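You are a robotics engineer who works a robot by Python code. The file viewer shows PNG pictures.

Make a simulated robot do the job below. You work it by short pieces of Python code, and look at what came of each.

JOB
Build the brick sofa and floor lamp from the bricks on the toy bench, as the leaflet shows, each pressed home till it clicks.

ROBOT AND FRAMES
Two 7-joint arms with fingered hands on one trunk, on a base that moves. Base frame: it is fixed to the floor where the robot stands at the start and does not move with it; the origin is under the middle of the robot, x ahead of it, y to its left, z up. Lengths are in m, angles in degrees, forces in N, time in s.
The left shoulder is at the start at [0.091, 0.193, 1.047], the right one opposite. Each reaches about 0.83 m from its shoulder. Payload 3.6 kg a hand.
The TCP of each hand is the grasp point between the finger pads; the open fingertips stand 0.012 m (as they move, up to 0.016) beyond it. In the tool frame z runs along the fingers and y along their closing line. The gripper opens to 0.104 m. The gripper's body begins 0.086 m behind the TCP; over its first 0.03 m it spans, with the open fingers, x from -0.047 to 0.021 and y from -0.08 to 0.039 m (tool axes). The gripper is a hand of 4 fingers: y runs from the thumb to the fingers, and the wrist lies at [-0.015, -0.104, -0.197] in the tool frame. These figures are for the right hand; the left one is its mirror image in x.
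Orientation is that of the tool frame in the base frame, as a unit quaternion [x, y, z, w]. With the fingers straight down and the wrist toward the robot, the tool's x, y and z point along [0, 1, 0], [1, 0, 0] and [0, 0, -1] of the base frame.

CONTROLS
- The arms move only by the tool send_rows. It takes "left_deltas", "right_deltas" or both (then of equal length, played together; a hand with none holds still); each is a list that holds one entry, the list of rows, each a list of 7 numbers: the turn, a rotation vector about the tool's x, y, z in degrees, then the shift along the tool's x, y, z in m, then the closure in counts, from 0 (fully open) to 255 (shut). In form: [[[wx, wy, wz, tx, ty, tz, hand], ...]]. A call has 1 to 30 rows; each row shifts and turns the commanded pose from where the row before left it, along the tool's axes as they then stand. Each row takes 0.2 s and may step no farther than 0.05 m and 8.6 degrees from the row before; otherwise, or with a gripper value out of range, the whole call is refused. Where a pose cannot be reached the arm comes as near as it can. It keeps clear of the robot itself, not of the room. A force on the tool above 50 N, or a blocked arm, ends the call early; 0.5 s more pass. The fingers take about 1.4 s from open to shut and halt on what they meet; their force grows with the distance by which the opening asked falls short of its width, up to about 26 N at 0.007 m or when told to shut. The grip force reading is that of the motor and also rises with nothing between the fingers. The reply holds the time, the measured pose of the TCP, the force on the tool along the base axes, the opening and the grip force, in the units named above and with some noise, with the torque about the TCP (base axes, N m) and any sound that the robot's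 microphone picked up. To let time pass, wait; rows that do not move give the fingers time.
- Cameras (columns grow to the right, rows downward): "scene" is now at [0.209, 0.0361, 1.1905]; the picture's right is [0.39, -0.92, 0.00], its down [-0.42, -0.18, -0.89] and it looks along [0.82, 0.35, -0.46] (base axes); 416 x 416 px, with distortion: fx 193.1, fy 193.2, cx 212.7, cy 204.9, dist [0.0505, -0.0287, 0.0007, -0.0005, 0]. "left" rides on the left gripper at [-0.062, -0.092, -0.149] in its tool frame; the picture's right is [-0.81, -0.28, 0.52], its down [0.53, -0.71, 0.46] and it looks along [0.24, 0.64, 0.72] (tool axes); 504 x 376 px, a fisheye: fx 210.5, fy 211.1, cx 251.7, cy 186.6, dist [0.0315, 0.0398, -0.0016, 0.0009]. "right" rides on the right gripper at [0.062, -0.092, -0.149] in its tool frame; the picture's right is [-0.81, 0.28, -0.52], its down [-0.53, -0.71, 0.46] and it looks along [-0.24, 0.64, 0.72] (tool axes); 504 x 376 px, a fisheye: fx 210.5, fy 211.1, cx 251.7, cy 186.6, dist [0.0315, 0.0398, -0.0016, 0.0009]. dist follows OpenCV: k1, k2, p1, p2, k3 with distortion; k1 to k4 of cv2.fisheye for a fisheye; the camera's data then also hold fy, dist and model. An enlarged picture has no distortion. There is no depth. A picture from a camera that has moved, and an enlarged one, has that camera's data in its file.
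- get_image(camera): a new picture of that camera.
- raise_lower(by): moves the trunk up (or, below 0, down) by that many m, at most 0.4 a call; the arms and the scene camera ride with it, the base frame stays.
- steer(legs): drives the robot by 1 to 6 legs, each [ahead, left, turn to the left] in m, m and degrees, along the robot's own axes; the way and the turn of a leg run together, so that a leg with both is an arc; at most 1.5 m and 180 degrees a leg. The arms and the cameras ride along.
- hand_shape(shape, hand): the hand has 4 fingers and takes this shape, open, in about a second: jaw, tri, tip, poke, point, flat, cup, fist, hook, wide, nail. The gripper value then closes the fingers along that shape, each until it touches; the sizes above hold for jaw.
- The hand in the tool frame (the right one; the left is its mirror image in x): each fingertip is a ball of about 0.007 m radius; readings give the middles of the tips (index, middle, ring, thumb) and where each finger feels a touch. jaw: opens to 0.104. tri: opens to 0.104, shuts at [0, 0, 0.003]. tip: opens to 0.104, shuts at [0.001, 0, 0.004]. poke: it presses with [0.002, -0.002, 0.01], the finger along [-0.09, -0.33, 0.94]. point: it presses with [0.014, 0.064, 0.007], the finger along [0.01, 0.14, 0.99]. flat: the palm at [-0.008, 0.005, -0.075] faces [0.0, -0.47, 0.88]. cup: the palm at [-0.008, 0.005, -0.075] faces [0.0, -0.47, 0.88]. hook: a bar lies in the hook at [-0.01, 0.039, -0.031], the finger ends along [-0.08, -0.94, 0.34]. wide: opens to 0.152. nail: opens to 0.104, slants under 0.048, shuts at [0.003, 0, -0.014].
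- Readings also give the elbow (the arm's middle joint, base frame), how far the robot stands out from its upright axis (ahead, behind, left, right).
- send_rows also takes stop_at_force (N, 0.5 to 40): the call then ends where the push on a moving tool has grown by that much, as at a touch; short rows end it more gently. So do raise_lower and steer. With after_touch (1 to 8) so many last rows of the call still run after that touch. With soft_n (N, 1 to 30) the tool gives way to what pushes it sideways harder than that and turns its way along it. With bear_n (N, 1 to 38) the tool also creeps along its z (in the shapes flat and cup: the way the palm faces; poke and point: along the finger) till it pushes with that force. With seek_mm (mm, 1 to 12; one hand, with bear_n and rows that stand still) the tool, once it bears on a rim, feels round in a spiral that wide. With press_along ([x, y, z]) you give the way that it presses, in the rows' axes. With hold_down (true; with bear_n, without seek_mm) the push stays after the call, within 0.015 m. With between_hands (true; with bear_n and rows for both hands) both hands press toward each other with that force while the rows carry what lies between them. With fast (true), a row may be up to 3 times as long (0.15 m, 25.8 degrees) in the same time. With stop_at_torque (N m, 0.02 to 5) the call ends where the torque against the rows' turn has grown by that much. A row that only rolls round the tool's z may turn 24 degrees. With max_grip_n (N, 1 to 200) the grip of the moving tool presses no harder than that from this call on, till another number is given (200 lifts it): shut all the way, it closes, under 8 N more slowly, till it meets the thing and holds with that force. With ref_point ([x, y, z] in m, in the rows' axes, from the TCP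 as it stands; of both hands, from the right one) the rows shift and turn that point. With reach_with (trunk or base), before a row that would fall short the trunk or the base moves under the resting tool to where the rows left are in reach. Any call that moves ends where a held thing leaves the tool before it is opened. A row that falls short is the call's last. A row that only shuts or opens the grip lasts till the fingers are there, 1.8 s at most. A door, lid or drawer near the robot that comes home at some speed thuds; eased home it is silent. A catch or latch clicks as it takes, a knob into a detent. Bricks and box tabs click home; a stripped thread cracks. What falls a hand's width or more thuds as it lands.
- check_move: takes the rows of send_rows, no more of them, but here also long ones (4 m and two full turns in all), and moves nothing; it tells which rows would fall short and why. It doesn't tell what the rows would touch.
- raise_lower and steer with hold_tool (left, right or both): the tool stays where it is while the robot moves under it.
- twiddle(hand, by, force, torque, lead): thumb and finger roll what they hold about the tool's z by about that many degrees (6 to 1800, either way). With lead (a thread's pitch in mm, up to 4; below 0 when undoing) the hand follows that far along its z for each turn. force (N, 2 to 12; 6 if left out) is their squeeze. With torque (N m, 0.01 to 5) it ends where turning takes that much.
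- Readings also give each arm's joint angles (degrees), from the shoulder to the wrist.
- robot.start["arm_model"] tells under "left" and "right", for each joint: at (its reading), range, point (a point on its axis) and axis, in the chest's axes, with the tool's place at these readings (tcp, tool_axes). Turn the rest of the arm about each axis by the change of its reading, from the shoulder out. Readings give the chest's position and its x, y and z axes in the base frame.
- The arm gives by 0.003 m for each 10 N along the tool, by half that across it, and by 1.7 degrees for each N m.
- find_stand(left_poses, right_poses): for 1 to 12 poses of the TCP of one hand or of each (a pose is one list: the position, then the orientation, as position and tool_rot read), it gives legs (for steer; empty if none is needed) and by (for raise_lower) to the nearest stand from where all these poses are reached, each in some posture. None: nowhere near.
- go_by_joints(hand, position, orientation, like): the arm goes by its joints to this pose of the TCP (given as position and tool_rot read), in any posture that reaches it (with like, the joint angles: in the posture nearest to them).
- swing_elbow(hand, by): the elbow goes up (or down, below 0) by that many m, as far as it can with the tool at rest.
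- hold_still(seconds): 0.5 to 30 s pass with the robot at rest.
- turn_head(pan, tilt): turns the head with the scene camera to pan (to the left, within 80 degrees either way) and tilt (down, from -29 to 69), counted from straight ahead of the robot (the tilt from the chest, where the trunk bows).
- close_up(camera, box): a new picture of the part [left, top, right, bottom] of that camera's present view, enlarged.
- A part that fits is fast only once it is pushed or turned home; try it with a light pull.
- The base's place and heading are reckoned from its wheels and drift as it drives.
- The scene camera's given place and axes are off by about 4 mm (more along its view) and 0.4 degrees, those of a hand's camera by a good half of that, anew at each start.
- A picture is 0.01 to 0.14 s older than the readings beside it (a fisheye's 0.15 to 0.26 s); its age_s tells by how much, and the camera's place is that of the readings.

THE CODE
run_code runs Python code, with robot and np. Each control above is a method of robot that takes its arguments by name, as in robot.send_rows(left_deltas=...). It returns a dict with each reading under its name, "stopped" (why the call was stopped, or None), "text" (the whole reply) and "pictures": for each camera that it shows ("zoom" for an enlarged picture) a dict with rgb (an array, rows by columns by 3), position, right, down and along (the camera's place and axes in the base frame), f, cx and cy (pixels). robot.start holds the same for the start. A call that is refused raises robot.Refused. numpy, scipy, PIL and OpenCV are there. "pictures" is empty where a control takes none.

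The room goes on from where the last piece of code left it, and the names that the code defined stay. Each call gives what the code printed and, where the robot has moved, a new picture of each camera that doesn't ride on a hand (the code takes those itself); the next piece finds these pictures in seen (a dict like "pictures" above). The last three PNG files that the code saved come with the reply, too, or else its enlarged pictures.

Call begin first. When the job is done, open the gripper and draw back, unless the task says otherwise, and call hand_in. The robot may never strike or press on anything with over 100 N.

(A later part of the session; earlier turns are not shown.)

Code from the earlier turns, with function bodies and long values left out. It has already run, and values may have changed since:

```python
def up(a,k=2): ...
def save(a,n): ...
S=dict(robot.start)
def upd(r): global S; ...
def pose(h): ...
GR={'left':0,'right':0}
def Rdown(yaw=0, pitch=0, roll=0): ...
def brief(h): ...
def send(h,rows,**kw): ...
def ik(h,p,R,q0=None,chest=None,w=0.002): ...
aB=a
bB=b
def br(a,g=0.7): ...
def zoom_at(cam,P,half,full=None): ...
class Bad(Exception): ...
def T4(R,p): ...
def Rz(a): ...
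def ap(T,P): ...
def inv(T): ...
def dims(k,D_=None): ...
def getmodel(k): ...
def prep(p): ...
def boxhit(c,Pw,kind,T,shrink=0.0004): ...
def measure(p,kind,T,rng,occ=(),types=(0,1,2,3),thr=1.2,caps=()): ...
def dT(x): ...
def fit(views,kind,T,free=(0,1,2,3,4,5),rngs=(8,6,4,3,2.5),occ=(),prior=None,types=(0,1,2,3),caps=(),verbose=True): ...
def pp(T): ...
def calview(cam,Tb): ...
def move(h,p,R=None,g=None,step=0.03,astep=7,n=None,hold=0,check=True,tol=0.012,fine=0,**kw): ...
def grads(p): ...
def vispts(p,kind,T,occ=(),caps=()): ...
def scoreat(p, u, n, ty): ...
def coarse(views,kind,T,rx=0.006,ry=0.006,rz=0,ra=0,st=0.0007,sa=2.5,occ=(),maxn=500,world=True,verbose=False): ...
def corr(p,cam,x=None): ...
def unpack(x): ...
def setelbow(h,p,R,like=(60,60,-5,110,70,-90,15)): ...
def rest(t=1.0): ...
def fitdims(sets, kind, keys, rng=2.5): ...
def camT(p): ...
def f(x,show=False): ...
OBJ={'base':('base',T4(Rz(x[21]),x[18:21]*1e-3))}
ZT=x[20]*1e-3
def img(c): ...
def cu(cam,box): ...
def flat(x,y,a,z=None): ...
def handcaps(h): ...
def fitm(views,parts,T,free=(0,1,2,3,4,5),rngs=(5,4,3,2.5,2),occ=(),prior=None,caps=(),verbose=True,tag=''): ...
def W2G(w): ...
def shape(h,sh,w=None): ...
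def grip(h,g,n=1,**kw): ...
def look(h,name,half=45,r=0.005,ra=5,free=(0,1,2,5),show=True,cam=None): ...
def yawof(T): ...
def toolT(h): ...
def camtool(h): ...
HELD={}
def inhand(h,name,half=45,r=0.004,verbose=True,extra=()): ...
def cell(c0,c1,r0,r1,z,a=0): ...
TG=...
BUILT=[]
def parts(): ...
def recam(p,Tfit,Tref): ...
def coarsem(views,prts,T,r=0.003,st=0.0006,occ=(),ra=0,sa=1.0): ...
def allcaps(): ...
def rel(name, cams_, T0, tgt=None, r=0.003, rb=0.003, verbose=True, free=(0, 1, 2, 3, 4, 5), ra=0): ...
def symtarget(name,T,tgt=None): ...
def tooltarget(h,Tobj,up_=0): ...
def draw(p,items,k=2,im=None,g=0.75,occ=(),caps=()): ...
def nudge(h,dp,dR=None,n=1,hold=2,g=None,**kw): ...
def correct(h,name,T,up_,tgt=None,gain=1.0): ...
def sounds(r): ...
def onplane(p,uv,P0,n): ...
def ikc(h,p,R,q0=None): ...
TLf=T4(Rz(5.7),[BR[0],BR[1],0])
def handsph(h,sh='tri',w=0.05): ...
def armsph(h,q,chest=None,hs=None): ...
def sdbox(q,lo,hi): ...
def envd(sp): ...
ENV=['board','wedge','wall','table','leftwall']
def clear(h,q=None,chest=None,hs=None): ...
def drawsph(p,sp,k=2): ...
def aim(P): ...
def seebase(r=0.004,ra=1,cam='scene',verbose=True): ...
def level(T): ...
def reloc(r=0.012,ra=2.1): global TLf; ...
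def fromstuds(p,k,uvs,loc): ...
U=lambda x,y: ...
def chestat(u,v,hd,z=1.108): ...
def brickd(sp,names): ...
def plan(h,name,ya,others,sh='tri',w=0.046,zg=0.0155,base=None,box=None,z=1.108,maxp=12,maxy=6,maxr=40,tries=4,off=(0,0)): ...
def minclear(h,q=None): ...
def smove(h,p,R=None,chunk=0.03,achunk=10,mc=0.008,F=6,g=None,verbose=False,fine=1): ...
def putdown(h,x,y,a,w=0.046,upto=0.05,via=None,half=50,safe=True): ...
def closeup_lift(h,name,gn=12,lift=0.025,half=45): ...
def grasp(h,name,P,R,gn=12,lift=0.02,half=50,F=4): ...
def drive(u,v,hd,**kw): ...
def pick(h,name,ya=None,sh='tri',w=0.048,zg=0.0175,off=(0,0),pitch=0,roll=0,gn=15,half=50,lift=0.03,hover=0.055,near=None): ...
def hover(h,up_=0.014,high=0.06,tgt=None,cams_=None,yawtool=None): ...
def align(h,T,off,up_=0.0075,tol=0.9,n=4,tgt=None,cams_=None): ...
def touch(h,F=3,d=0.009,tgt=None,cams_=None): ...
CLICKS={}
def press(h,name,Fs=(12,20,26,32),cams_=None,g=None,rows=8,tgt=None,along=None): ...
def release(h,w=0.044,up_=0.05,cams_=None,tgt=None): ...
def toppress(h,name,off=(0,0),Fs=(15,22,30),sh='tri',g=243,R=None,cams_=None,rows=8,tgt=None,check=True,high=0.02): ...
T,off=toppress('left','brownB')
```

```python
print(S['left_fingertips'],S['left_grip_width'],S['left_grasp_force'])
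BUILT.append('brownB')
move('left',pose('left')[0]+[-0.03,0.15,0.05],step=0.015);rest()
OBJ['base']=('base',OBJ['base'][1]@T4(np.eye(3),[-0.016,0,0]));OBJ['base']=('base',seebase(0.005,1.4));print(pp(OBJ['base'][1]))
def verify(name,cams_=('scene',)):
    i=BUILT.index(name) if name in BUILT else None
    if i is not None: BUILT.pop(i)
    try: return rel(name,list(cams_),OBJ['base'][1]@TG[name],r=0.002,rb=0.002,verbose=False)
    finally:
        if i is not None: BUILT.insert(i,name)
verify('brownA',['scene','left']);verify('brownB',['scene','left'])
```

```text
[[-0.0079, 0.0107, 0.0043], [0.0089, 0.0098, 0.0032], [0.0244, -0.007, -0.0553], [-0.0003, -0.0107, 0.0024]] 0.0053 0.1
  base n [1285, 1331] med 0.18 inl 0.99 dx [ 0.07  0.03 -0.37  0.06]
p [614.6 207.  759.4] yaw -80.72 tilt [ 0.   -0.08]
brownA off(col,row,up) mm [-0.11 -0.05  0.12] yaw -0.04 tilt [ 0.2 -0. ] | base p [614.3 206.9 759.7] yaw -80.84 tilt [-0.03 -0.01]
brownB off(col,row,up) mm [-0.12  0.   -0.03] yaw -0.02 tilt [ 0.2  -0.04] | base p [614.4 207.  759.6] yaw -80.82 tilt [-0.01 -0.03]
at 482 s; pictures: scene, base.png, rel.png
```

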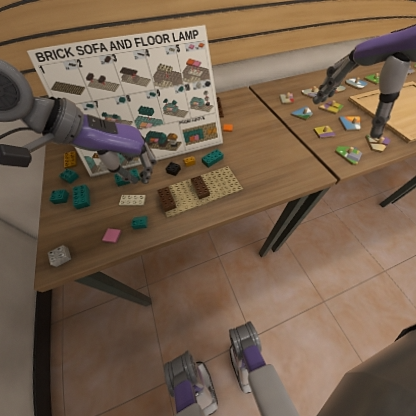

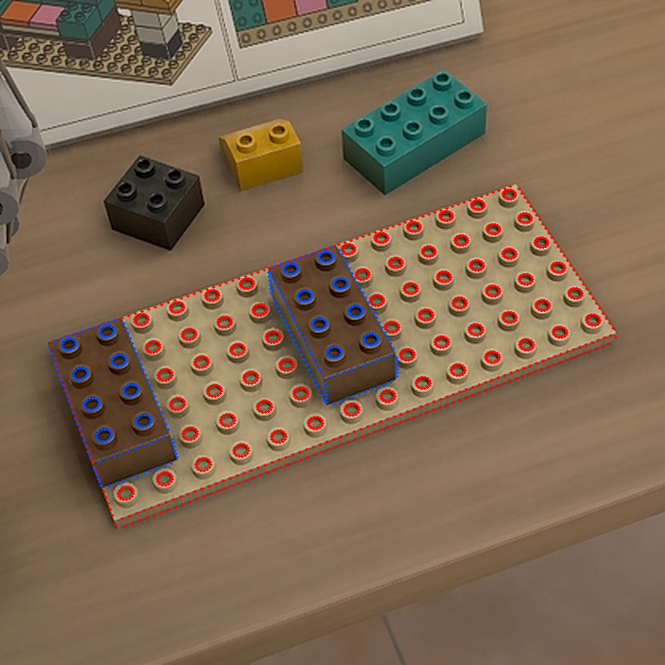

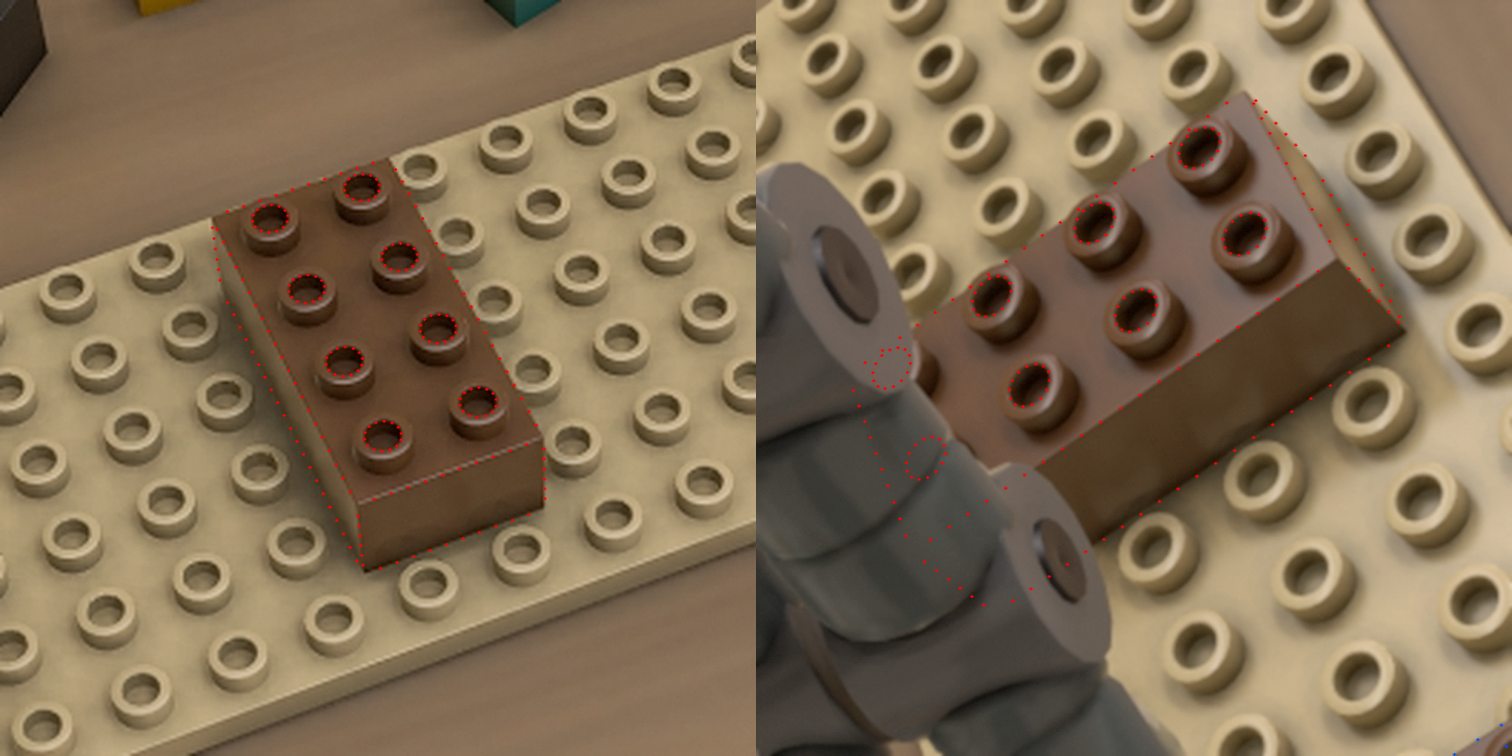

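```python
for b in[(-0.42,0.30,-20),(-0.39,0.27,-10),(-0.37,0.24,0),(-0.445,0.34,-30)]:
    print(b)
    plan('left','tslopeB',-98,['whiteB'],base=b,tries=2,zg=0.017,off=(-0.003,0))
    plan('left','whiteB',-90,['yslopeB'],base=b,tries=2,sh='tip',zg=0.018,maxp=15,maxr=45)
    plan('left','whiteB',-90,['yslopeB'],base=b,tries=2,sh='tip',zg=0.018,maxp=15,maxr=45,z=1.058)
```

```text
(-0.42, 0.3, -20)
tslopeB left ya -98 cost 1.1 err 0.1 q [ 76.  59. -51.  82. 110. -46. -89.] ypr [  5. -10.  26.] base [ -0.42   0.3  -20.  ] {'board': (55, 10), 'wedge': (29, 30), 'wall': (41, 46), 'table': (1, 29), 'leftwall': (304, 4)} bricks 8
whiteB left ya -90 cost 7.9 err 0.3 q [  91.   56.  -74.   78.  130.  -34. -102.] ypr [ -6. -15.  30.] base [ -0.42   0.3  -20.  ] {'board': (27, 8), 'wedge': (29, 15), 'wall': (33, 29), 'table': (0, 29), 'leftwall': (329, 4)} bricks 20
whiteB left ya -90 cost 6.8 err 0.2 q [ 96.  59. -70.  85. 122. -37. -90.] ypr [ -6. -15.  30.] base [ -0.42   0.3  -20.  ] {'board': (32, 8), 'wedge': (30, 15), 'wall': (33, 29), 'table': (0, 29), 'leftwall': (315, 4)} bricks 20
(-0.39, 0.27, -10)
tslopeB left ya -98 cost 1.1 err 0.1 q [ 82.  52. -57.  82. 108. -48. -89.] ypr [  5. -10.  26.] base [ -0.39   0.27 -10.  ] {'board': (55, 10), 'wedge': (29, 30), 'wall': (41, 46), 'table': (1, 29), 'leftwall': (311, 4)} bricks 8
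whiteB left ya -90 cost 8.1 err 0.3 q [  97.   48.  -82.   78.  131.  -34. -103.] ypr [ -6. -15.  30.] base [ -0.39   0.27 -10.  ] {'board': (26, 8), 'wedge': (29, 15), 'wall': (33, 29), 'table': (0, 29), 'leftwall': (331, 4)} bricks 20
whiteB left ya -90 cost 7.0 err 0.3 q [103.  51. -78.  85. 123. -37. -91.] ypr [ -6. -15.  30.] base [ -0.39   0.27 -10.  ] {'board': (31, 8), 'wedge': (30, 15), 'wall': (33, 29), 'table': (0, 29), 'leftwall': (317, 4)} bricks 20
(-0.37, 0.24, 0)
tslopeB left ya -98 cost 1.1 err 0.1 q [ 91.  43. -68.  77. 113. -49. -94.] ypr [  5. -10.  26.] base [-0.37  0.24 -0.  ] {'board': (56, 10), 'wedge': (29, 30), 'wall': (41, 46), 'table': (1, 29), 'leftwall': (326, 4)} bricks 9
whiteB left ya -90 cost 9.3 err 0.3 q [ 102.   38.  -88.   74.  135.  -37. -108.] ypr [ -6. -15.  30.] base [-0.37  0.24 -0.  ] {'board': (22, 8), 'wedge': (29, 15), 'wall': (33, 29), 'table': (0, 29), 'leftwall': (347, 4)} bricks 20
whiteB left ya -90 cost 7.9 err 0.3 q [108.  42. -85.  82. 128. -38. -96.] ypr [ -6. -15.  30.] base [-0.37  0.24 -0.  ] {'board': (27, 8), 'wedge': (29, 15), 'wall': (33, 29), 'table': (0, 29), 'leftwall': (331, 4)} bricks 20
(-0.445, 0.34, -30)
tslopeB left ya -98 cost 1.1 err 0.1 q [ 74.  69. -53.  82. 119. -39. -91.] ypr [  5. -10.  26.] base [ -0.445   0.34  -30.   ] {'board': (55, 10), 'wedge': (29, 30), 'wall': (41, 46), 'table': (1, 29), 'leftwall': (291, 4)} bricks 8
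whiteB left ya -90 cost 7.5 err 0.3 q [  82.   62.  -63.   78.  128.  -34. -100.] ypr [ -6. -15.  30.] base [ -0.445   0.34  -30.   ] {'board': (29, 8), 'wedge': (29, 15), 'wall': (33, 29), 'table': (0, 29), 'leftwall': (323, 4)} bricks 20
whiteB left ya -90 cost 6.6 err 0.2 q [ 86.  66. -58.  85. 120. -37. -88.] ypr [ -6. -15.  30.] base [ -0.445   0.34  -30.   ] {'board': (33, 9), 'wedge': (30, 15), 'wall': (33, 29), 'table': (0, 29), 'leftwall': (311, 4)} bricks 20
at 482 s; pictures: none, as the robot has not moved
```

```python
def robT(): bx,by,bh=S['robot x, y, heading'];return T4(Rz(bh),[bx,by,0])
def park(h,x=0.35,y=0.40,z=0.97,ya=0):
    Tr=robT();sg=1 if h=='left' else -1;p=ap(Tr,[x,sg*y,z]);p0=pose(h)[0]
    if p0[2]<0.87: move(h,[p0[0],p0[1],0.88],step=0.012)
    move(h,p,Rdown(yawof(Tr)-sg*ya),step=0.015,astep=4)
def drivecheck(u,v,hd):
    Tr=robT();Tt=TLf@T4(Rz(hd),[u,v,0]);ch=T4(np.array(S['chest axes']).T,S['chest position']);out=[]
    for h in('left','right'):
        m=np.full(5,9.)
        for t in np.linspace(0,1,7):
            Ti=T4(Rz(yawof(Tr)*(1-t)+yawof(Tt)*t),Tr[:3,3]*(1-t)+Tt[:3,3]*t);c=Ti@inv(Tr)@ch;m=np.minimum(m,envd(armsph(h,S[h+'_joint angles'],(c[:3,3],c[:3,:3]))).min(0))
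        print(h,dict(zip(ENV,(m*1e3).round().tolist())));out.append(m.min())
    return min(out)
park('left',0.33,0.42,0.93,30);park('right',0.33,0.40,1.0,0)
if drivecheck(-0.405,0.285,-15)>0.04:
    drive(-0.45,0.27,-12);drive(-0.405,0.285,-15);brief('left');print(S['left_joint angles'])
```

```text
left {'board': 150.0, 'wedge': 231.0, 'wall': 226.0, 'table': 159.0, 'leftwall': 212.0}
right {'board': 293.0, 'wedge': 354.0, 'wall': 411.0, 'table': 226.0, 'leftwall': 940.0}
drive None now u,v,hd [-0.456  0.276] -11.7 ['stops so far: 1']
drive stopped in leg 1: the robot was blocked (the scanner: something stands in the base's way); the commanded pose is now the measured one now u,v,hd [-0.418  0.277] -14.0 ['stops so far: 2', "stopped in leg 1: the robot was blocked (the scanner: something stands in the base's way); the commanded pose is now the measured one"]
left p [0.7311 0.6883 0.9306] yaw -38.2 z [ 0.001  0.003 -1.   ] F [0.2, -0.1, -0.3] w 0.0053 gf 0.0 t 495.2 stop: stopped in leg 1: the robot was blocked (the scanner: something stands in the base's way); the commanded pose is now the measured one
[125.1, 118.4, -85.3, 124.1, 108.8, -62.6, -27.1]
at 495 s; pictures: scene
```

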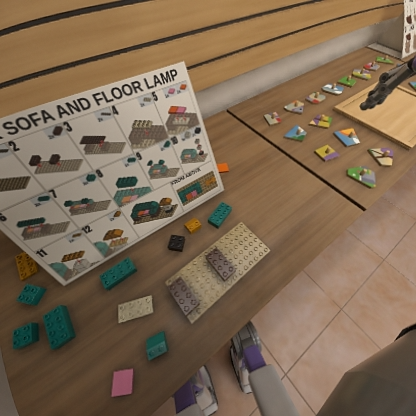

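```python
reloc()
def mybase(): bx,by,bh=S['robot x, y, heading'];return tuple(ap(inv(TLf),[bx,by,0])[:2])+(bh-yawof(TLf),)
print(mybase(),S['chest position'])
xt=plan('left','tslopeB',-98,['whiteB'],base=mybase(),tries=2,zg=0.0175,off=(-0.003,0))
xw=plan('left','whiteB',-90,['yslopeB'],base=mybase(),tries=2,sh='tip',zg=0.019,maxp=15,maxr=45)
aim([0.92,0.55,0.85]);grip('left',W2G(0.046))
smove('left',[0.88,0.62,0.86],Rdown(-80,-8,20),chunk=0.05,achunk=12,fine=0,verbose=True)
```

```text
base n [1424, 1415] med 0.35 inl 0.92 dx [-0.15 -0.17 -0.35 -0.  ]
base z 0.7591501302959689
shift [-2.2 -1.8  0. ] yaw -0.04
(np.float64(-0.4156919192292975), np.float64(0.27823558226970824), np.float64(-13.99706099037703)) [0.4088, 0.3161, 1.1074]
tslopeB left ya -98 cost 1.1 err 0.1 q [ 82.  53. -56.  78. 111. -48. -92.] ypr [  5. -10.  26.] base [ -0.416   0.278 -13.997] {'board': (55, 10), 'wedge': (30, 30), 'wall': (41, 46), 'table': (2, 29), 'leftwall': (320, 4)} bricks 9
whiteB left ya -90 cost 8.8 err 0.3 q [  96.   49.  -80.   74.  134.  -36. -106.] ypr [ -6. -15.  30.] base [ -0.416   0.278 -13.997] {'board': (23, 8), 'wedge': (29, 15), 'wall': (33, 29), 'table': (1, 29), 'leftwall': (343, 4)} bricks 21
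   [125. 112. -90. 121. 110. -56. -38.] (np.float64(0.11482172773578826), 'board', 32) [-0.8  1.3  2. ]
   [125. 105. -95. 115. 114. -51. -52.] (np.float64(0.08419700593387024), 'board', 32) [ 0.3 -0.6 -1.6]
   [124.  98. -99. 109. 120. -46. -69.] (np.float64(0.06610886844688284), 'board', 32) [ 0.8  2.6 -0.8]
   [ 122.   89. -101.  101.  129.  -45.  -86.] (np.float64(0.05880893390576055), 'board', 32) [-0.5 -1.9 -2.2]
smove ok; least clearance 59 mm [ 122.   89. -101.  101.  129.  -45.  -86.]
at 510 s; pictures: scene, base.png
```

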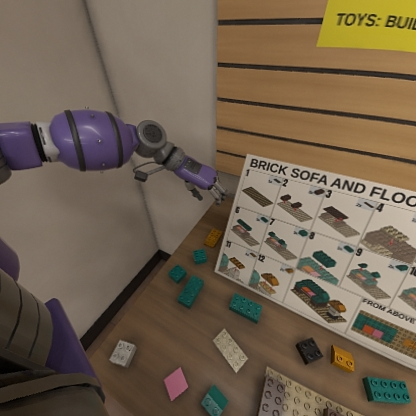

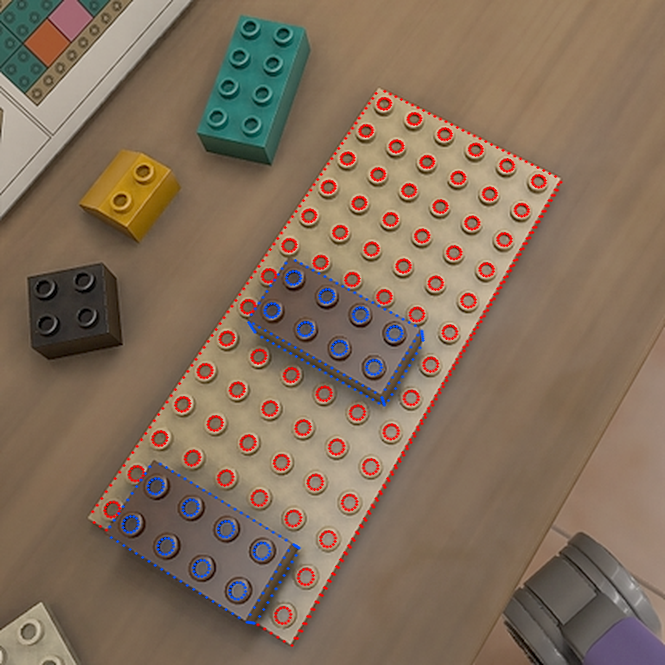

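```python
shape('left','tip',0.046)
T=OBJ['tslopeB'][1];R=Rdown(yawof(T)-90+4,-9,25)
smove('left',[0.965,0.57,0.825],R,fine=0,verbose=True)
smove('left',ap(T,[-0.006,0,0.05]),R,fine=0,verbose=True);rest();print(clear('left'))
v=look('left','tslopeB',45)
```

```text
[ 121.   84. -101.   96.  133.  -45.  -92.] (np.float64(0.06444980902272421), 'board', 17) [-1.4 -1.   2. ]
   [ 120.   78. -103.   90.  138.  -46. -100.] (np.float64(0.06931026302411455), 'board', 17) [ 1.8 -1.  -0.3]
   [ 117.   74. -101.   84.  142.  -47. -106.] (np.float64(0.07111235969742609), 'wall', 42) [0.4 2.6 0.7]
   [ 116.   68. -102.   77.  146.  -49. -112.] (np.float64(0.05230498076201968), 'wall', 42) [-0.7 -1.9 -1.7]
smove ok; least clearance 52 mm [ 116.   68. -102.   77.  146.  -49. -112.]
   [ 116.   66. -102.   79.  144.  -46. -109.] (np.float64(0.04986607944173666), 'wall', 42) [-0.2  0.3  0.5]
   [ 115.   63. -101.   79.  143.  -43. -107.] (np.float64(0.04731192266700374), 'wall', 42) [ 0.5  0.1 -0.4]
   [ 115.   60. -101.   79.  141.  -41. -104.] (np.float64(0.04324346025936888), 'wedge', 32) [-0.5 -0.9 -0.9]
   [ 115.   58. -101.   80.  139.  -38. -100.] (np.float64(0.03863185923378845), 'wedge', 17) [-1.2 -0.3  4.1]
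smove ok; least clearance 39 mm [ 115.   58. -101.   80.  139.  -38. -100.]
{'board': (46, 10), 'wedge': (38, 17), 'wall': (42, 42), 'table': (36, 29), 'leftwall': (306, 4)}
coarse 0.72 0.0 [ 0.8 -0.8 -0. ]
  tslopeB n [106] med 0.32 inl 0.95 dx [ 0.56 -0.42 -0.86  0.11]
tslopeB p [991.9 466.5 759.1] yaw -8.02 tilt [0. 0.]
at 526 s; pictures: scene, look.png
```

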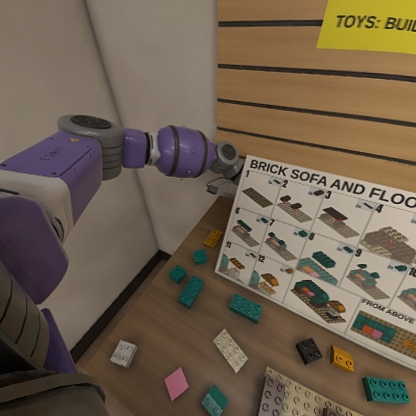

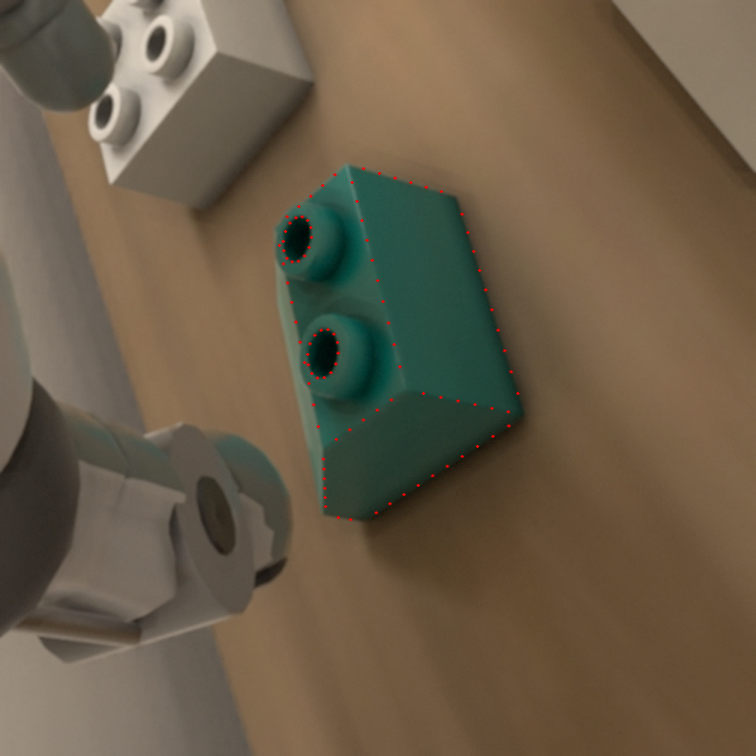

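```python
T=OBJ['tslopeB'][1];T[2,3]=ZT
v=grasp('left','tslopeB',ap(T,[-0.0065,0,0.0162]),Rdown(yawof(T)-90+2,-7,25),gn=12,lift=0.02,half=45);print(clear('left'))
```

```text
smove ok; least clearance 33 mm [ 113.   56. -101.   77.  138.  -39. -103.]
at grasp, error mm [0.1 0.4 1.1]
width 0.0272 force 12.0 [[0.0, 0.0154, 0.0027], None, None, [-0.0004, -0.0163, 0.0033]] [0.08, 0.09, 0.39] ['stops so far: 2']
lifted: width 0.0272 [0.0, 0.11, -0.39] ['stops so far: 2']
coarse 0.59 2.5 [-2.4 -0.8  0.8]
  tslopeB n [85] med 0.36 inl 0.86 dx [ 0.56 -0.79 -0.78 -1.31  0.3  -0.91]
tslopeB p [989.4 465.8 780.1] yaw -6.56 tilt [0.54 1.25] in tool [-3.2 -0.  17.7]
{'board': (46, 10), 'wedge': (32, 17), 'wall': (44, 42), 'table': (22, 29), 'leftwall': (314, 4)}
at 533 s; pictures: scene, look.png
```

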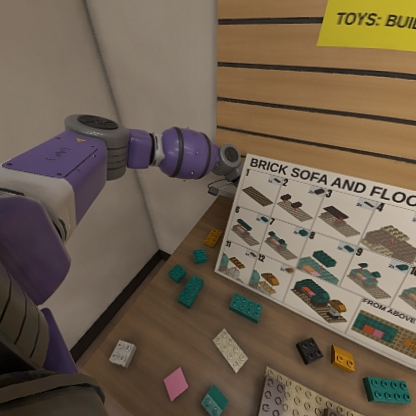

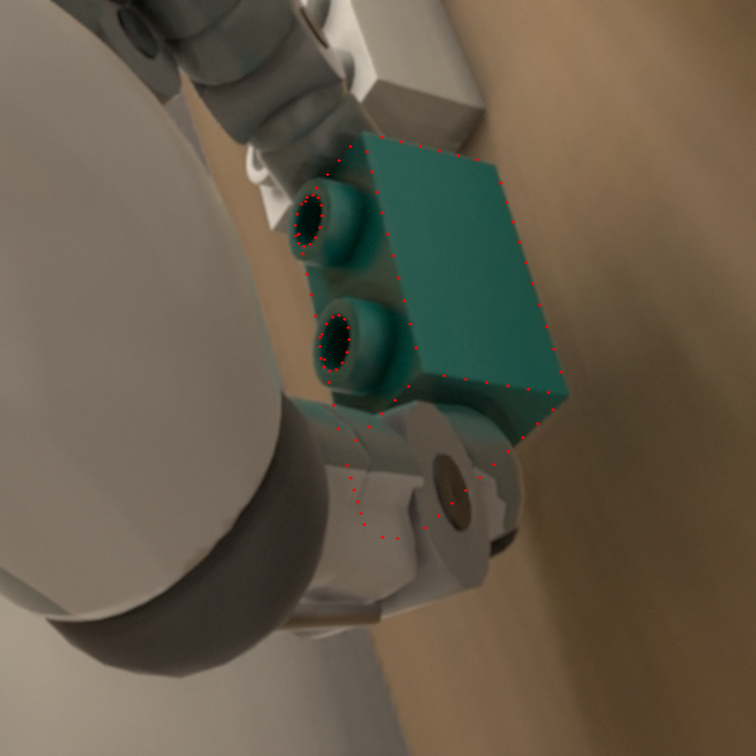

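```python
smove('left',[0.972,0.57,0.812],fine=0)
v=putdown('left',0.91,0.605,8,half=45)
T=OBJ['whiteB'][1];R=Rdown(yawof(T)-90-5,-13,29)
smove('left',[0.975,0.56,0.82],R,fine=0)
smove('left',[0.995,0.47,0.805],R,fine=0,verbose=True);rest();print(clear('left'))
v=look('left','whiteB',40)
q=ik('left',ap(OBJ['whiteB'][1],[-0.002,0,0.019]),R)[0];print(q,clear('left',q))
q=ik('left',ap(OBJ['whiteB'][1],[-0.002,0,0.042]),R)[0];print(q,clear('left',q))
```

```text
smove ok; least clearance 39 mm [ 113.   66.  -99.   73.  144.  -52. -113.]
smove ok; least clearance 70 mm [ 116.   85. -101.  100.  128.  -36.  -92.]
touch True at dz -1.3 [-0.2, -0.5, 1.2]
['stops so far: 2']
coarse 0.79 0.0 [-0.8 -0.8 -0. ]
  tslopeB n [121] med 0.44 inl 0.79 dx [ 0.64 -0.43 -0.58 -0.64]
tslopeB p [908.9 603.2 759.4] yaw 7.36 tilt [0. 0.]
smove ok; least clearance 47 mm [ 106.   68.  -89.   75.  148.  -50. -118.]
   [ 106.   65.  -89.   76.  146.  -47. -115.] (np.float64(0.042599410335936345), 'wall', 42) [-0.5 -0.8  1.8]
   [ 102.   63.  -85.   76.  142.  -45. -112.] (np.float64(0.0408928945231048), 'wall', 42) [-0.2  0.8 -2. ]
   [ 102.   60.  -85.   77.  140.  -42. -109.] (np.float64(0.03900200401674909), 'wall', 42) [-0.9 -1.4  0. ]
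   [ 102.   58.  -85.   76.  138.  -41. -107.] (np.float64(0.03500726876951105), 'wall', 42) [0.3 0.2 0.1]
smove ok; least clearance 35 mm [ 102.   58.  -85.   76.  138.  -41. -107.]
{'board': (64, 10), 'wedge': (44, 17), 'wall': (35, 42), 'table': (29, 29), 'leftwall': (307, 4)}
coarse 0.81 0.0 [ 0.8 -1.6 -0. ]
  whiteB n [139] med 0.36 inl 0.97 dx [-0.34  1.03  0.54  0.1 ]
whiteB p [1004.2  402.4  760.5] yaw -0.30 tilt [0. 0.]
[ 102.1513   49.1848  -88.3854   75.043   135.2264  -33.2781 -103.282 ] {'board': (18, 8), 'wedge': (28, 15), 'wall': (34, 42), 'table': (2, 29), 'leftwall': (342, 4)}
[105.3534  50.5589 -89.5131  77.5359 133.8138 -33.7347 -99.5299] {'board': (13, 9), 'wedge': (35, 15), 'wall': (34, 42), 'table': (25, 29), 'leftwall': (337, 4)}
at 564 s; pictures: scene, look.png
```

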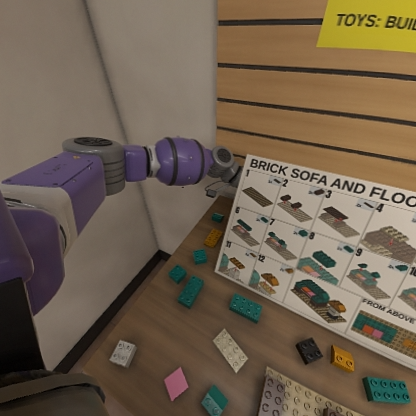

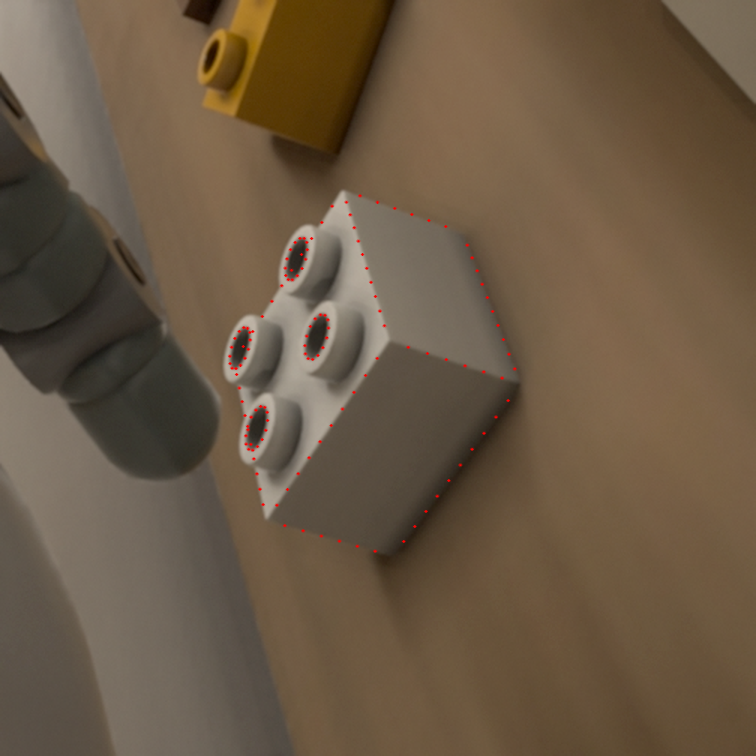

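```python
r=upd(robot.swing_elbow(hand='left',by=-0.03));print(r['stopped'],S['left_joint angles'],clear('left'))
T=OBJ['whiteB'][1];T[2,3]=ZT;R=Rdown(yawof(T)-90-4,-12,29)
smove('left',ap(T,[-0.002,0.03,0.039]),R,chunk=0.02,fine=0,verbose=True)
smove('left',ap(T,[-0.002,0.002,0.038]),R,chunk=0.015,verbose=True);rest();print(clear('left'))
v=look('left','whiteB',45)
a=zoom_at('scene',[0.89,0.53,0.97],50);save(br(up(a['rgb'],1.8)),'h.png')
```

```text
None [93.4, 56.7, -70.7, 76.7, 127.7, -44.9, -101.6] {'board': (64, 10), 'wedge': (45, 17), 'wall': (34, 42), 'table': (29, 29), 'leftwall': (308, 4)}
   [ 94.  55. -72.  77. 125. -42. -98.] (np.float64(0.03179433791401504), 'wall', 42) [ 0.2 -0.9 -0.5]
   [ 95.  53. -73.  77. 122. -40. -96.] (np.float64(0.03050493319489362), 'wall', 42) [-1.2  1.4  0.3]
smove ok; least clearance 31 mm [ 95.  53. -73.  77. 122. -40. -96.]
   [ 96.  51. -74.  78. 120. -39. -92.] (np.float64(0.023643544080575896), 'board', 9) [ 1.5 -0.1  0. ]
   [ 96.  50. -75.  79. 118. -38. -90.] (np.float64(0.012499647149728642), 'board', 9) [1.  1.  0.5]
smove ok; least clearance 12 mm [ 96.  50. -75.  79. 118. -37. -90.]
{'board': (11, 9), 'wedge': (33, 15), 'wall': (34, 42), 'table': (22, 29), 'leftwall': (335, 4)}
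coarse 0.73 0.0 [-2.4  0.8 -0. ]
  whiteB n [138] med 0.30 inl 0.91 dx [ 0.77 -0.51 -0.73  0.  ]
whiteB p [1002.6  402.6  759.2] yaw -0.30 tilt [0. 0.]
at 571 s; pictures: scene, look.png, h.png
```

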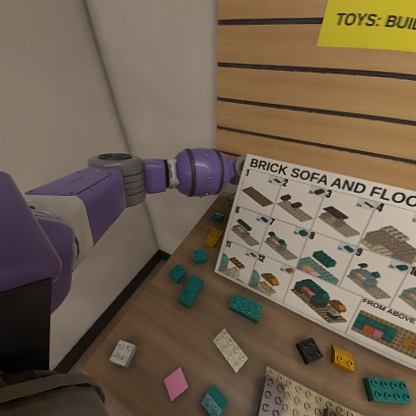

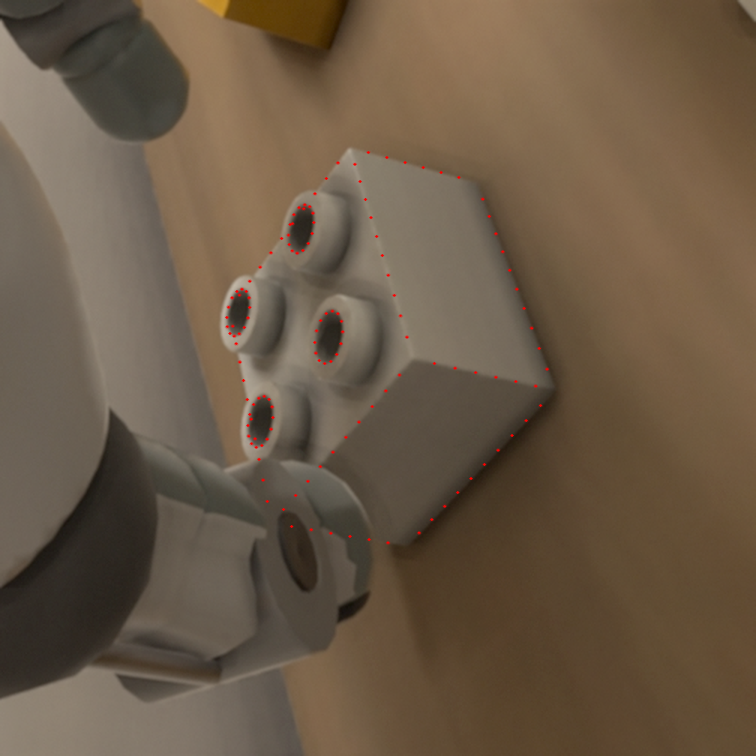

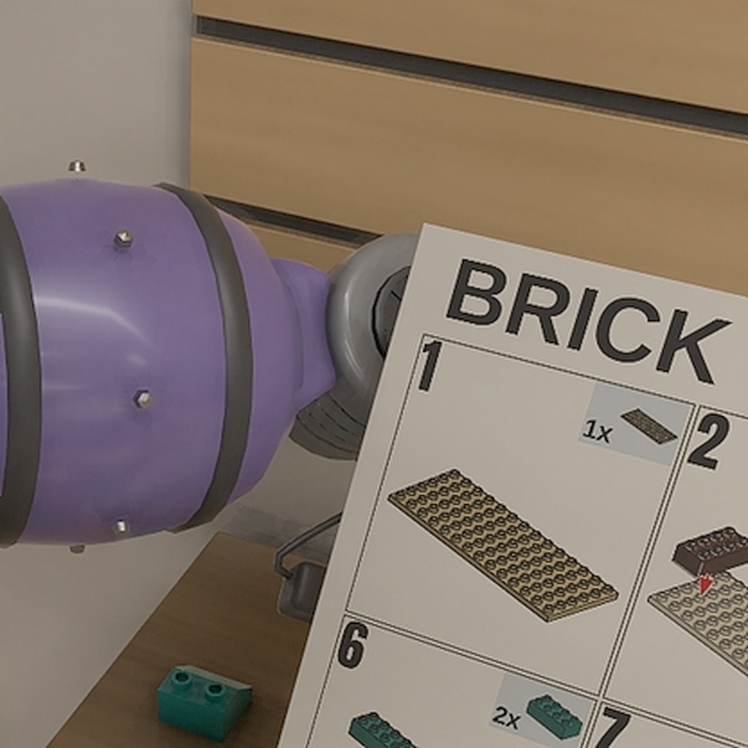

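```python
T=OBJ['whiteB'][1];T[2,3]=ZT;R=Rdown(yawof(T)-90-3,-10.5,29);grip('left',W2G(0.042))
P=ap(T,[-0.002,0.0005,0.0172])
r=move('left',P+[0,0,0.01],R,step=0.003,stop_at_force=4);print(r['stopped'],(pose('left')[0]-P)*1e3,clear('left'))
if not r['stopped']:
    r=move('left',P,R,step=0.003,stop_at_force=4);print(r['stopped'],(pose('left')[0]-P)*1e3,clear('left'))
    if pose('left')[0][2]-P[2]<0.003: v=closeup_lift('left','whiteB',lift=0.01)
```

```text
None [-1.7159 -2.0588 11.9523] {'board': (6, 9), 'wedge': (27, 15), 'wall': (38, 42), 'table': (13, 29), 'leftwall': (336, 4)}
stopped in row 5 (left hand): the force on the tool changed by as much as was asked; the commanded pose now lies on the row's line, as far along as the tool got [-0.0159  0.9412  0.4523] {'board': (9, 9), 'wedge': (26, 15), 'wall': (36, 42), 'table': (3, 29), 'leftwall': (340, 4)}
width 0.0294 force 12.1 [[-0.0005, 0.0165, 0.0023], None, None, [0.0006, -0.0165, 0.0031]] [0.16, -0.09, 0.3] ['stops so far: 2']
lifted: width 0.0294 [0.42, -0.01, 0.04] ['stops so far: 2']
coarse 0.47 2.5 [0.8 2.4 1.6]
  whiteB n [95] med 0.24 inl 0.91 dx [ 1.   -2.55 -0.94 -2.3   0.15 -2.19]
whiteB p [1005.2  401.3  770.2] yaw -0.12 tilt [0.21 2.28] in tool [-4.7 -1.8 16.8]
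at 578 s; pictures: scene, look.png
```

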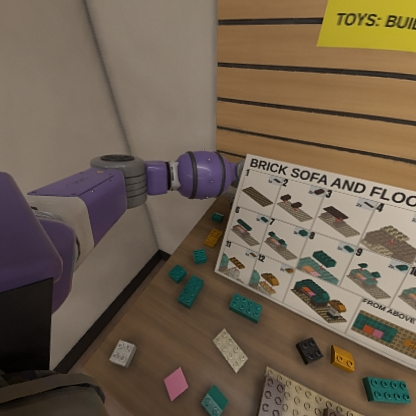

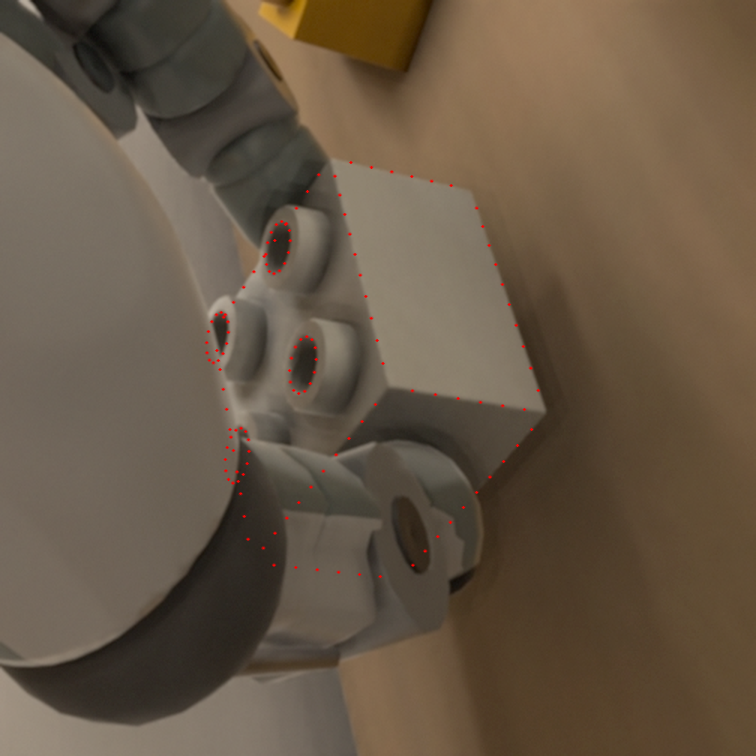

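```python
smove('left',pose('left')[0]+[-0.002,0.04,0.002],chunk=0.02,fine=0,mc=0.003)
smove('left',[0.985,0.52,0.805],fine=0)
smove('left',[0.965,0.59,0.84],fine=0)
smove('left',[0.82,0.66,0.87],Rdown(-75,-10,25),chunk=0.05,fine=0)
if drivecheck(-0.63,0.27,0)>0.03:
    drive(-0.52,0.29,-10);drive(-0.63,0.27,0);reloc();brief('left')
```

```text
smove ok; least clearance 17 mm [ 93.  54. -72.  79. 118. -40. -93.]
smove ok; least clearance 35 mm [  90.   63.  -68.   79.  126.  -46. -102.]
smove ok; least clearance 45 mm [  89.   71.  -62.   79.  131.  -55. -106.]
smove ok; least clearance 74 mm [  83.  108.  -72.  113.  149.  -33. -106.]
left {'board': 94.0, 'wedge': 178.0, 'wall': 186.0, 'table': 97.0, 'leftwall': 216.0}
right {'board': 297.0, 'wedge': 358.0, 'wall': 412.0, 'table': 228.0, 'leftwall': 951.0}
drive None now u,v,hd [-0.525  0.297] -10.1 ['stops so far: 2']
drive None now u,v,hd [-0.625  0.268] -0.2 ['stops so far: 2']
  base n [1330, 1346] med 0.18 inl 0.98 dx [-0.04 -0.14 -0.13 -0.08]
base z 0.7594851432376797
shift [2.6 3.3 0. ] yaw 0.18
left p [0.5176 0.7297 0.8697] yaw -61.2 z [ 0.448  0.068 -0.892] F [0.6, -0.2, -0.1] w 0.0298 gf 12.0 t 604.5 stop: None
at 604 s; pictures: scene, base.png
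```

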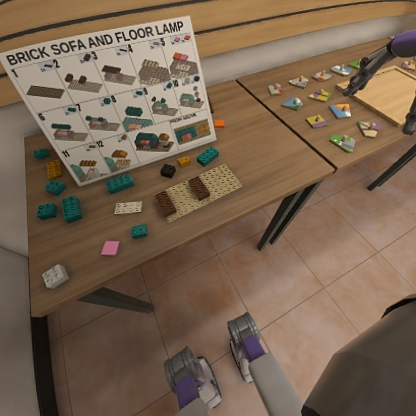

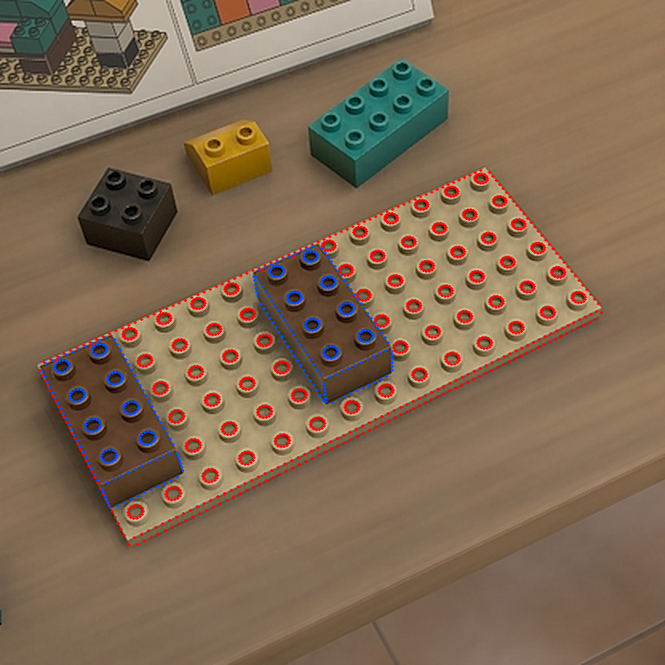

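```python
v=putdown('left',0.578,0.555,20,half=45)
park('left',0.33,0.40,0.95,10)
for n,a_,p_,ya in[('bplateA',aB,None,0)]: pass
bBc=corr(bB,'right');U=lambda x,y:((x-806)/1.6,y/1.6)
OBJ['bplateA']=('p28',fromstuds(bBc,'p28',[U(1190,217),U(1228,226),U(1261,433),U(1301,439)],[(7,1),(7,-1),(-7,1),(-7,-1)]))
OBJ['bplateB']=('p28',fromstuds(bBc,'p28',[U(1010,575),U(998,621),U(1369,673),U(1372,715)],[(-7,1),(-7,-1),(7,1),(7,-1)]))
for n in('bplateA','bplateB','yslopeB','orange'): print(n,pp(OBJ[n][1]),ap(inv(TLf),OBJ[n][1][:3,3]))
for b in[(-0.42,-0.02,15),(-0.445,-0.06,30),(-0.39,0.02,5)]:
    for z_ in(1.108,1.058):
        plan('right','yslopeB',117.3,[],base=b,tries=2,sh='tip',zg=0.02,maxp=25,maxy=25,maxr=50,z=z_)
    plan('right','yslopeB',27.3,[],base=b,tries=2,sh='tip',zg=0.017,maxp=12,maxy=12,maxr=50,z=1.058)
```

```text
smove ok; least clearance 168 mm [ 70.  83. -55. 126.  86. -27. -52.]
touch True at dz 0.4 [-0.3, -0.2, 1.9]
['stops so far: 2']
coarse 0.84 0.0 [ 0. -4. -0.]
  whiteB n [151] med 0.28 inl 0.98 dx [-0.73  0.62  0.57 -0.33]
whiteB p [577.7 553.  760.5] yaw 19.63 tilt [0. 0.]
bplateA p [1027.1  196.2  759.9] yaw 97.68 tilt [0. 0.] [0.2494 0.0816 0.7599]
bplateB p [994.3  47.2 759.9] yaw -8.70 tilt [ 0. -0.] [ 0.2015 -0.0633  0.7599]
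yslopeB p [1001.4  326.5  759.9] yaw -62.55 tilt [0. 0.] [0.2372 0.2138 0.7599]
orange p [860.4  49.1 759.9] yaw -20.28 tilt [0. 0.] [ 0.0685 -0.0477  0.7599]
yslopeB right ya 117 cost 30.1 err 1.1 q [  98.   13.  -82.   41.  156.  -40. -135.] ypr [  8. -25. -42.] base [-0.42 -0.02 15.  ] {'board': (3, 8), 'wedge': (16, 17), 'wall': (34, 10), 'table': (-2, 29), 'leftwall': (731, 34)} bricks 1000
yslopeB right ya 117 cost 23.0 err 0.8 q [ 104.   19.  -78.   54.  143.  -38. -118.] ypr [  7. -25. -39.] base [-0.42 -0.02 15.  ] {'board': (15, 8), 'wedge': (18, 17), 'wall': (29, 10), 'table': (-2, 29), 'leftwall': (731, 34)} bricks 1000
yslopeB right ya 27 cost 38.5 err 1.0 q [102.  20. -78.  56. 127. -24. -10.] ypr [  9. -12.  50.] base [-0.42 -0.02 15.  ] {'board': (20, 8), 'wedge': (-3, 43), 'wall': (-4, 21), 'table': (1, 29), 'leftwall': (735, 36)} bricks 1000
yslopeB right ya 117 cost 26.2 err 0.9 q [  94.   29.  -74.   47.  152.  -38. -131.] ypr [  8. -25. -40.] base [-0.445 -0.06  30.   ] {'board': (9, 8), 'wedge': (17, 17), 'wall': (31, 10), 'table': (-2, 29), 'leftwall': (731, 34)} bricks 1000
yslopeB right ya 117 cost 21.0 err 0.8 q [  99.   34.  -70.   59.  138.  -35. -112.] ypr [  6. -25. -37.] base [-0.445 -0.06  30.   ] {'board': (19, 8), 'wedge': (20, 17), 'wall': (28, 10), 'table': (-2, 29), 'leftwall': (730, 34)} bricks 1000
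yslopeB right ya 27 cost 37.0 err 1.0 q [ 97.  35. -70.  61. 121. -22.  -4.] ypr [  9. -12.  50.] base [-0.445 -0.06  30.   ] {'board': (25, 8), 'wedge': (-3, 43), 'wall': (-4, 21), 'table': (1, 29), 'leftwall': (735, 36)} bricks 1000
yslopeB right ya 117 cost 29.8 err 1.0 q [  98.    8.  -86.   45.  155.  -41. -135.] ypr [  8. -25. -41.] base [-0.39  0.02  5.  ] {'board': (4, 8), 'wedge': (16, 17), 'wall': (33, 10), 'table': (-2, 29), 'leftwall': (731, 34)} bricks 1000
yslopeB right ya 117 cost 23.1 err 0.8 q [ 104.   13.  -82.   57.  143.  -38. -118.] ypr [  7. -25. -39.] base [-0.39  0.02  5.  ] {'board': (15, 8), 'wedge': (18, 17), 'wall': (29, 10), 'table': (-2, 29), 'leftwall': (731, 34)} bricks 1000
yslopeB right ya 27 cost 38.7 err 1.0 q [102.  14. -82.  58. 128. -24. -10.] ypr [  9. -12.  50.] base [-0.39  0.02  5.  ] {'board': (19, 8), 'wedge': (-3, 43), 'wall': (-4, 21), 'table': (1, 29), 'leftwall': (735, 36)} bricks 1000
at 629 s; pictures: scene, look.png
```

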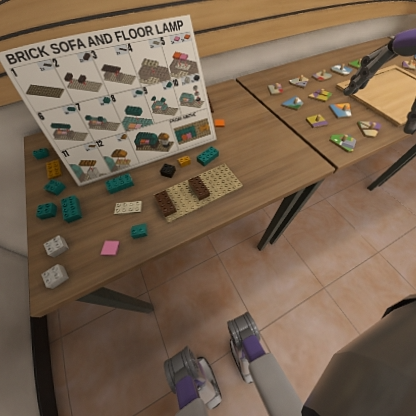

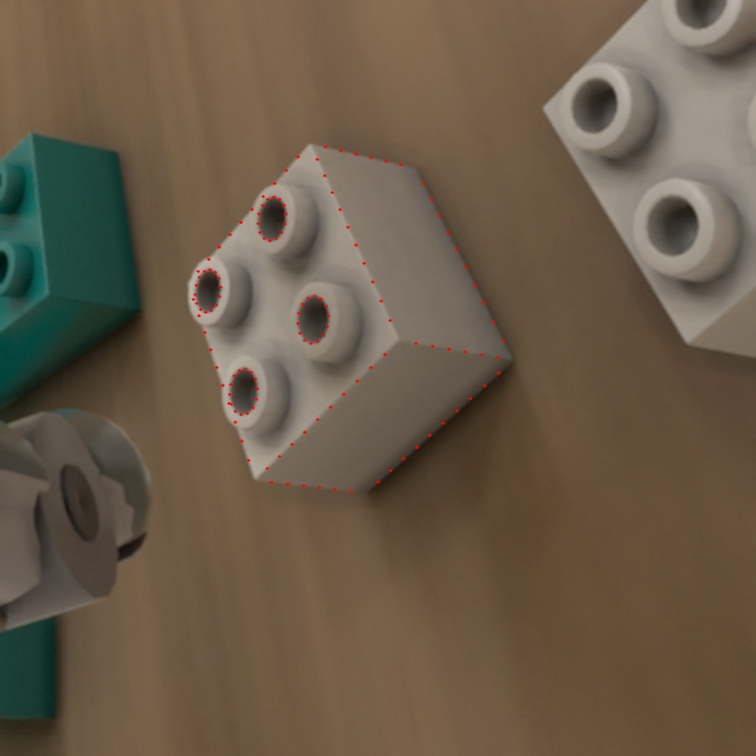

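```python
park('right',0.36,0.36,0.95,15)
if drivecheck(-0.42,-0.01,15)>0.04:
    drive(-0.58,0.01,8);drive(-0.46,-0.01,14);drive(-0.42,-0.01,15);reloc();print(mybase());brief('right');print(S['right_joint angles'])
plan('right','bplateB',81.3,['orange'],base=mybase(),tries=2,sh='tri',zg=0.0125,maxp=2,maxy=1,maxr=2)
```

```text
left {'board': 235.0, 'wedge': 262.0, 'wall': 443.0, 'table': 179.0, 'leftwall': 297.0}
right {'board': 199.0, 'wedge': 270.0, 'wall': 194.0, 'table': 179.0, 'leftwall': 980.0}
drive None now u,v,hd [-0.581  0.009] 8.1 ['stops so far: 2']
drive None now u,v,hd [-0.462 -0.012] 13.6 ['stops so far: 2']
drive stopped in leg 1: the robot was blocked (the scanner: something stands in the base's way); the commanded pose is now the measured one now u,v,hd [-0.434 -0.007] 14.9 ['stops so far: 3', "stopped in leg 1: the robot was blocked (the scanner: something stands in the base's way); the commanded pose is now the measured one"]
  base n [1446, 1381] med 0.34 inl 0.95 dx [ 0.13 -0.04 -0.36 -0.04]
base z 0.7593979057430068
shift [-6.8  6.3  0. ] yaw 0.40
(np.float64(-0.4291342208929849), np.float64(-0.011725297111197061), np.float64(14.527738869021597))
right p [ 0.8227 -0.1713  0.9502] yaw 36.0 z [-0.001  0.003 -1.   ] F [-0.1, 0.6, -0.1] w 0.1038 gf 0.0 t 640.7 stop: None
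[80.3, 121.2, -50.6, 135.3, 101.4, -39.7, 6.9]
bplateB right ya 81 cost 0.1 err 0.1 q [ 87.  46. -56.  78.  90. -61. -43.] ypr [-0. -1. -1.] base [-0.429 -0.012 14.528] {'board': (115, 16), 'wedge': (93, 32), 'wall': (48, 21), 'table': (1, 29), 'leftwall': (974, 32)} bricks 104
at 641 s; pictures: scene, base.png
```

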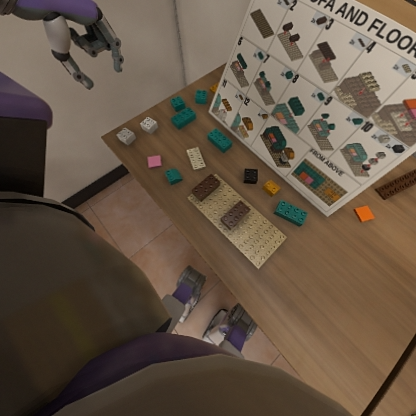

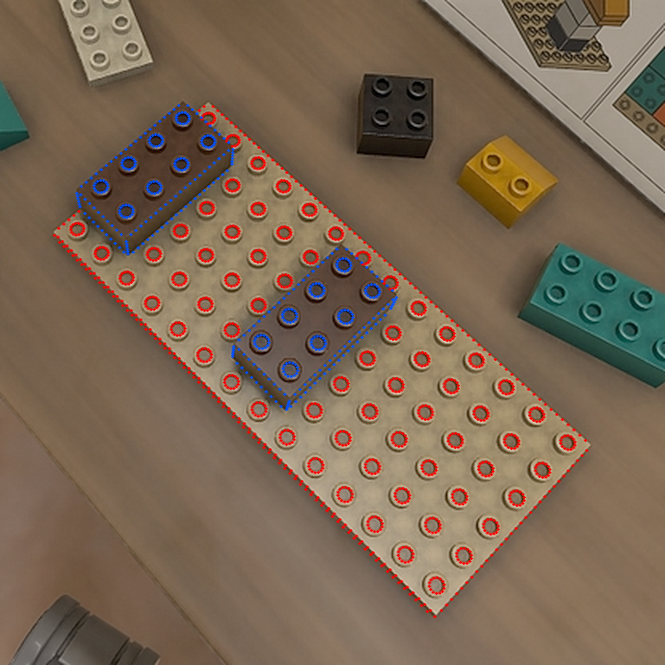

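```python
aim([0.97,0.03,0.8]);shape('right','tri',0.046)
T=OBJ['bplateB'][1];R=Rdown(yawof(T)+90,1,0)
smove('right',[0.93,-0.03,0.87],R,chunk=0.05,achunk=14,fine=0)
smove('right',ap(T,[0,0,0.05]),R,fine=0);rest()
v=look('right','bplateB',85,r=0.007);print(clear('right'))
v2=look('right','bplateA',55,r=0.007,show=False);save(draw(v2,[OBJ['bplateA']],1.5),'h.png')
```

```text
smove ok; least clearance 92 mm [ 82.  64. -42. 100.  95. -72. -35.]
smove ok; least clearance 46 mm [ 88.  44. -50.  79.  86. -70. -39.]
coarse 0.54 0.0 [ 1.6  4.  -0. ]
  bplateB n [325] med 0.16 inl 1.00 dx [ 0.23 -0.61  0.15 -0.51]
bplateB p [990.9  59.3 760.1] yaw -8.81 tilt [0. 0.]
{'board': (100, 16), 'wedge': (96, 32), 'wall': (46, 21), 'table': (37, 36), 'leftwall': (973, 32)}
coarse 0.46 0.0 [ 5.6 -3.2 -0. ]
  bplateA n [272] med 0.21 inl 0.99 dx [-0.75 -0.    0.42 -0.39]
bplateA p [1022.9  210.6  760.4] yaw 97.69 tilt [0. 0.]
at 663 s; pictures: scene, look.png, h.png
```

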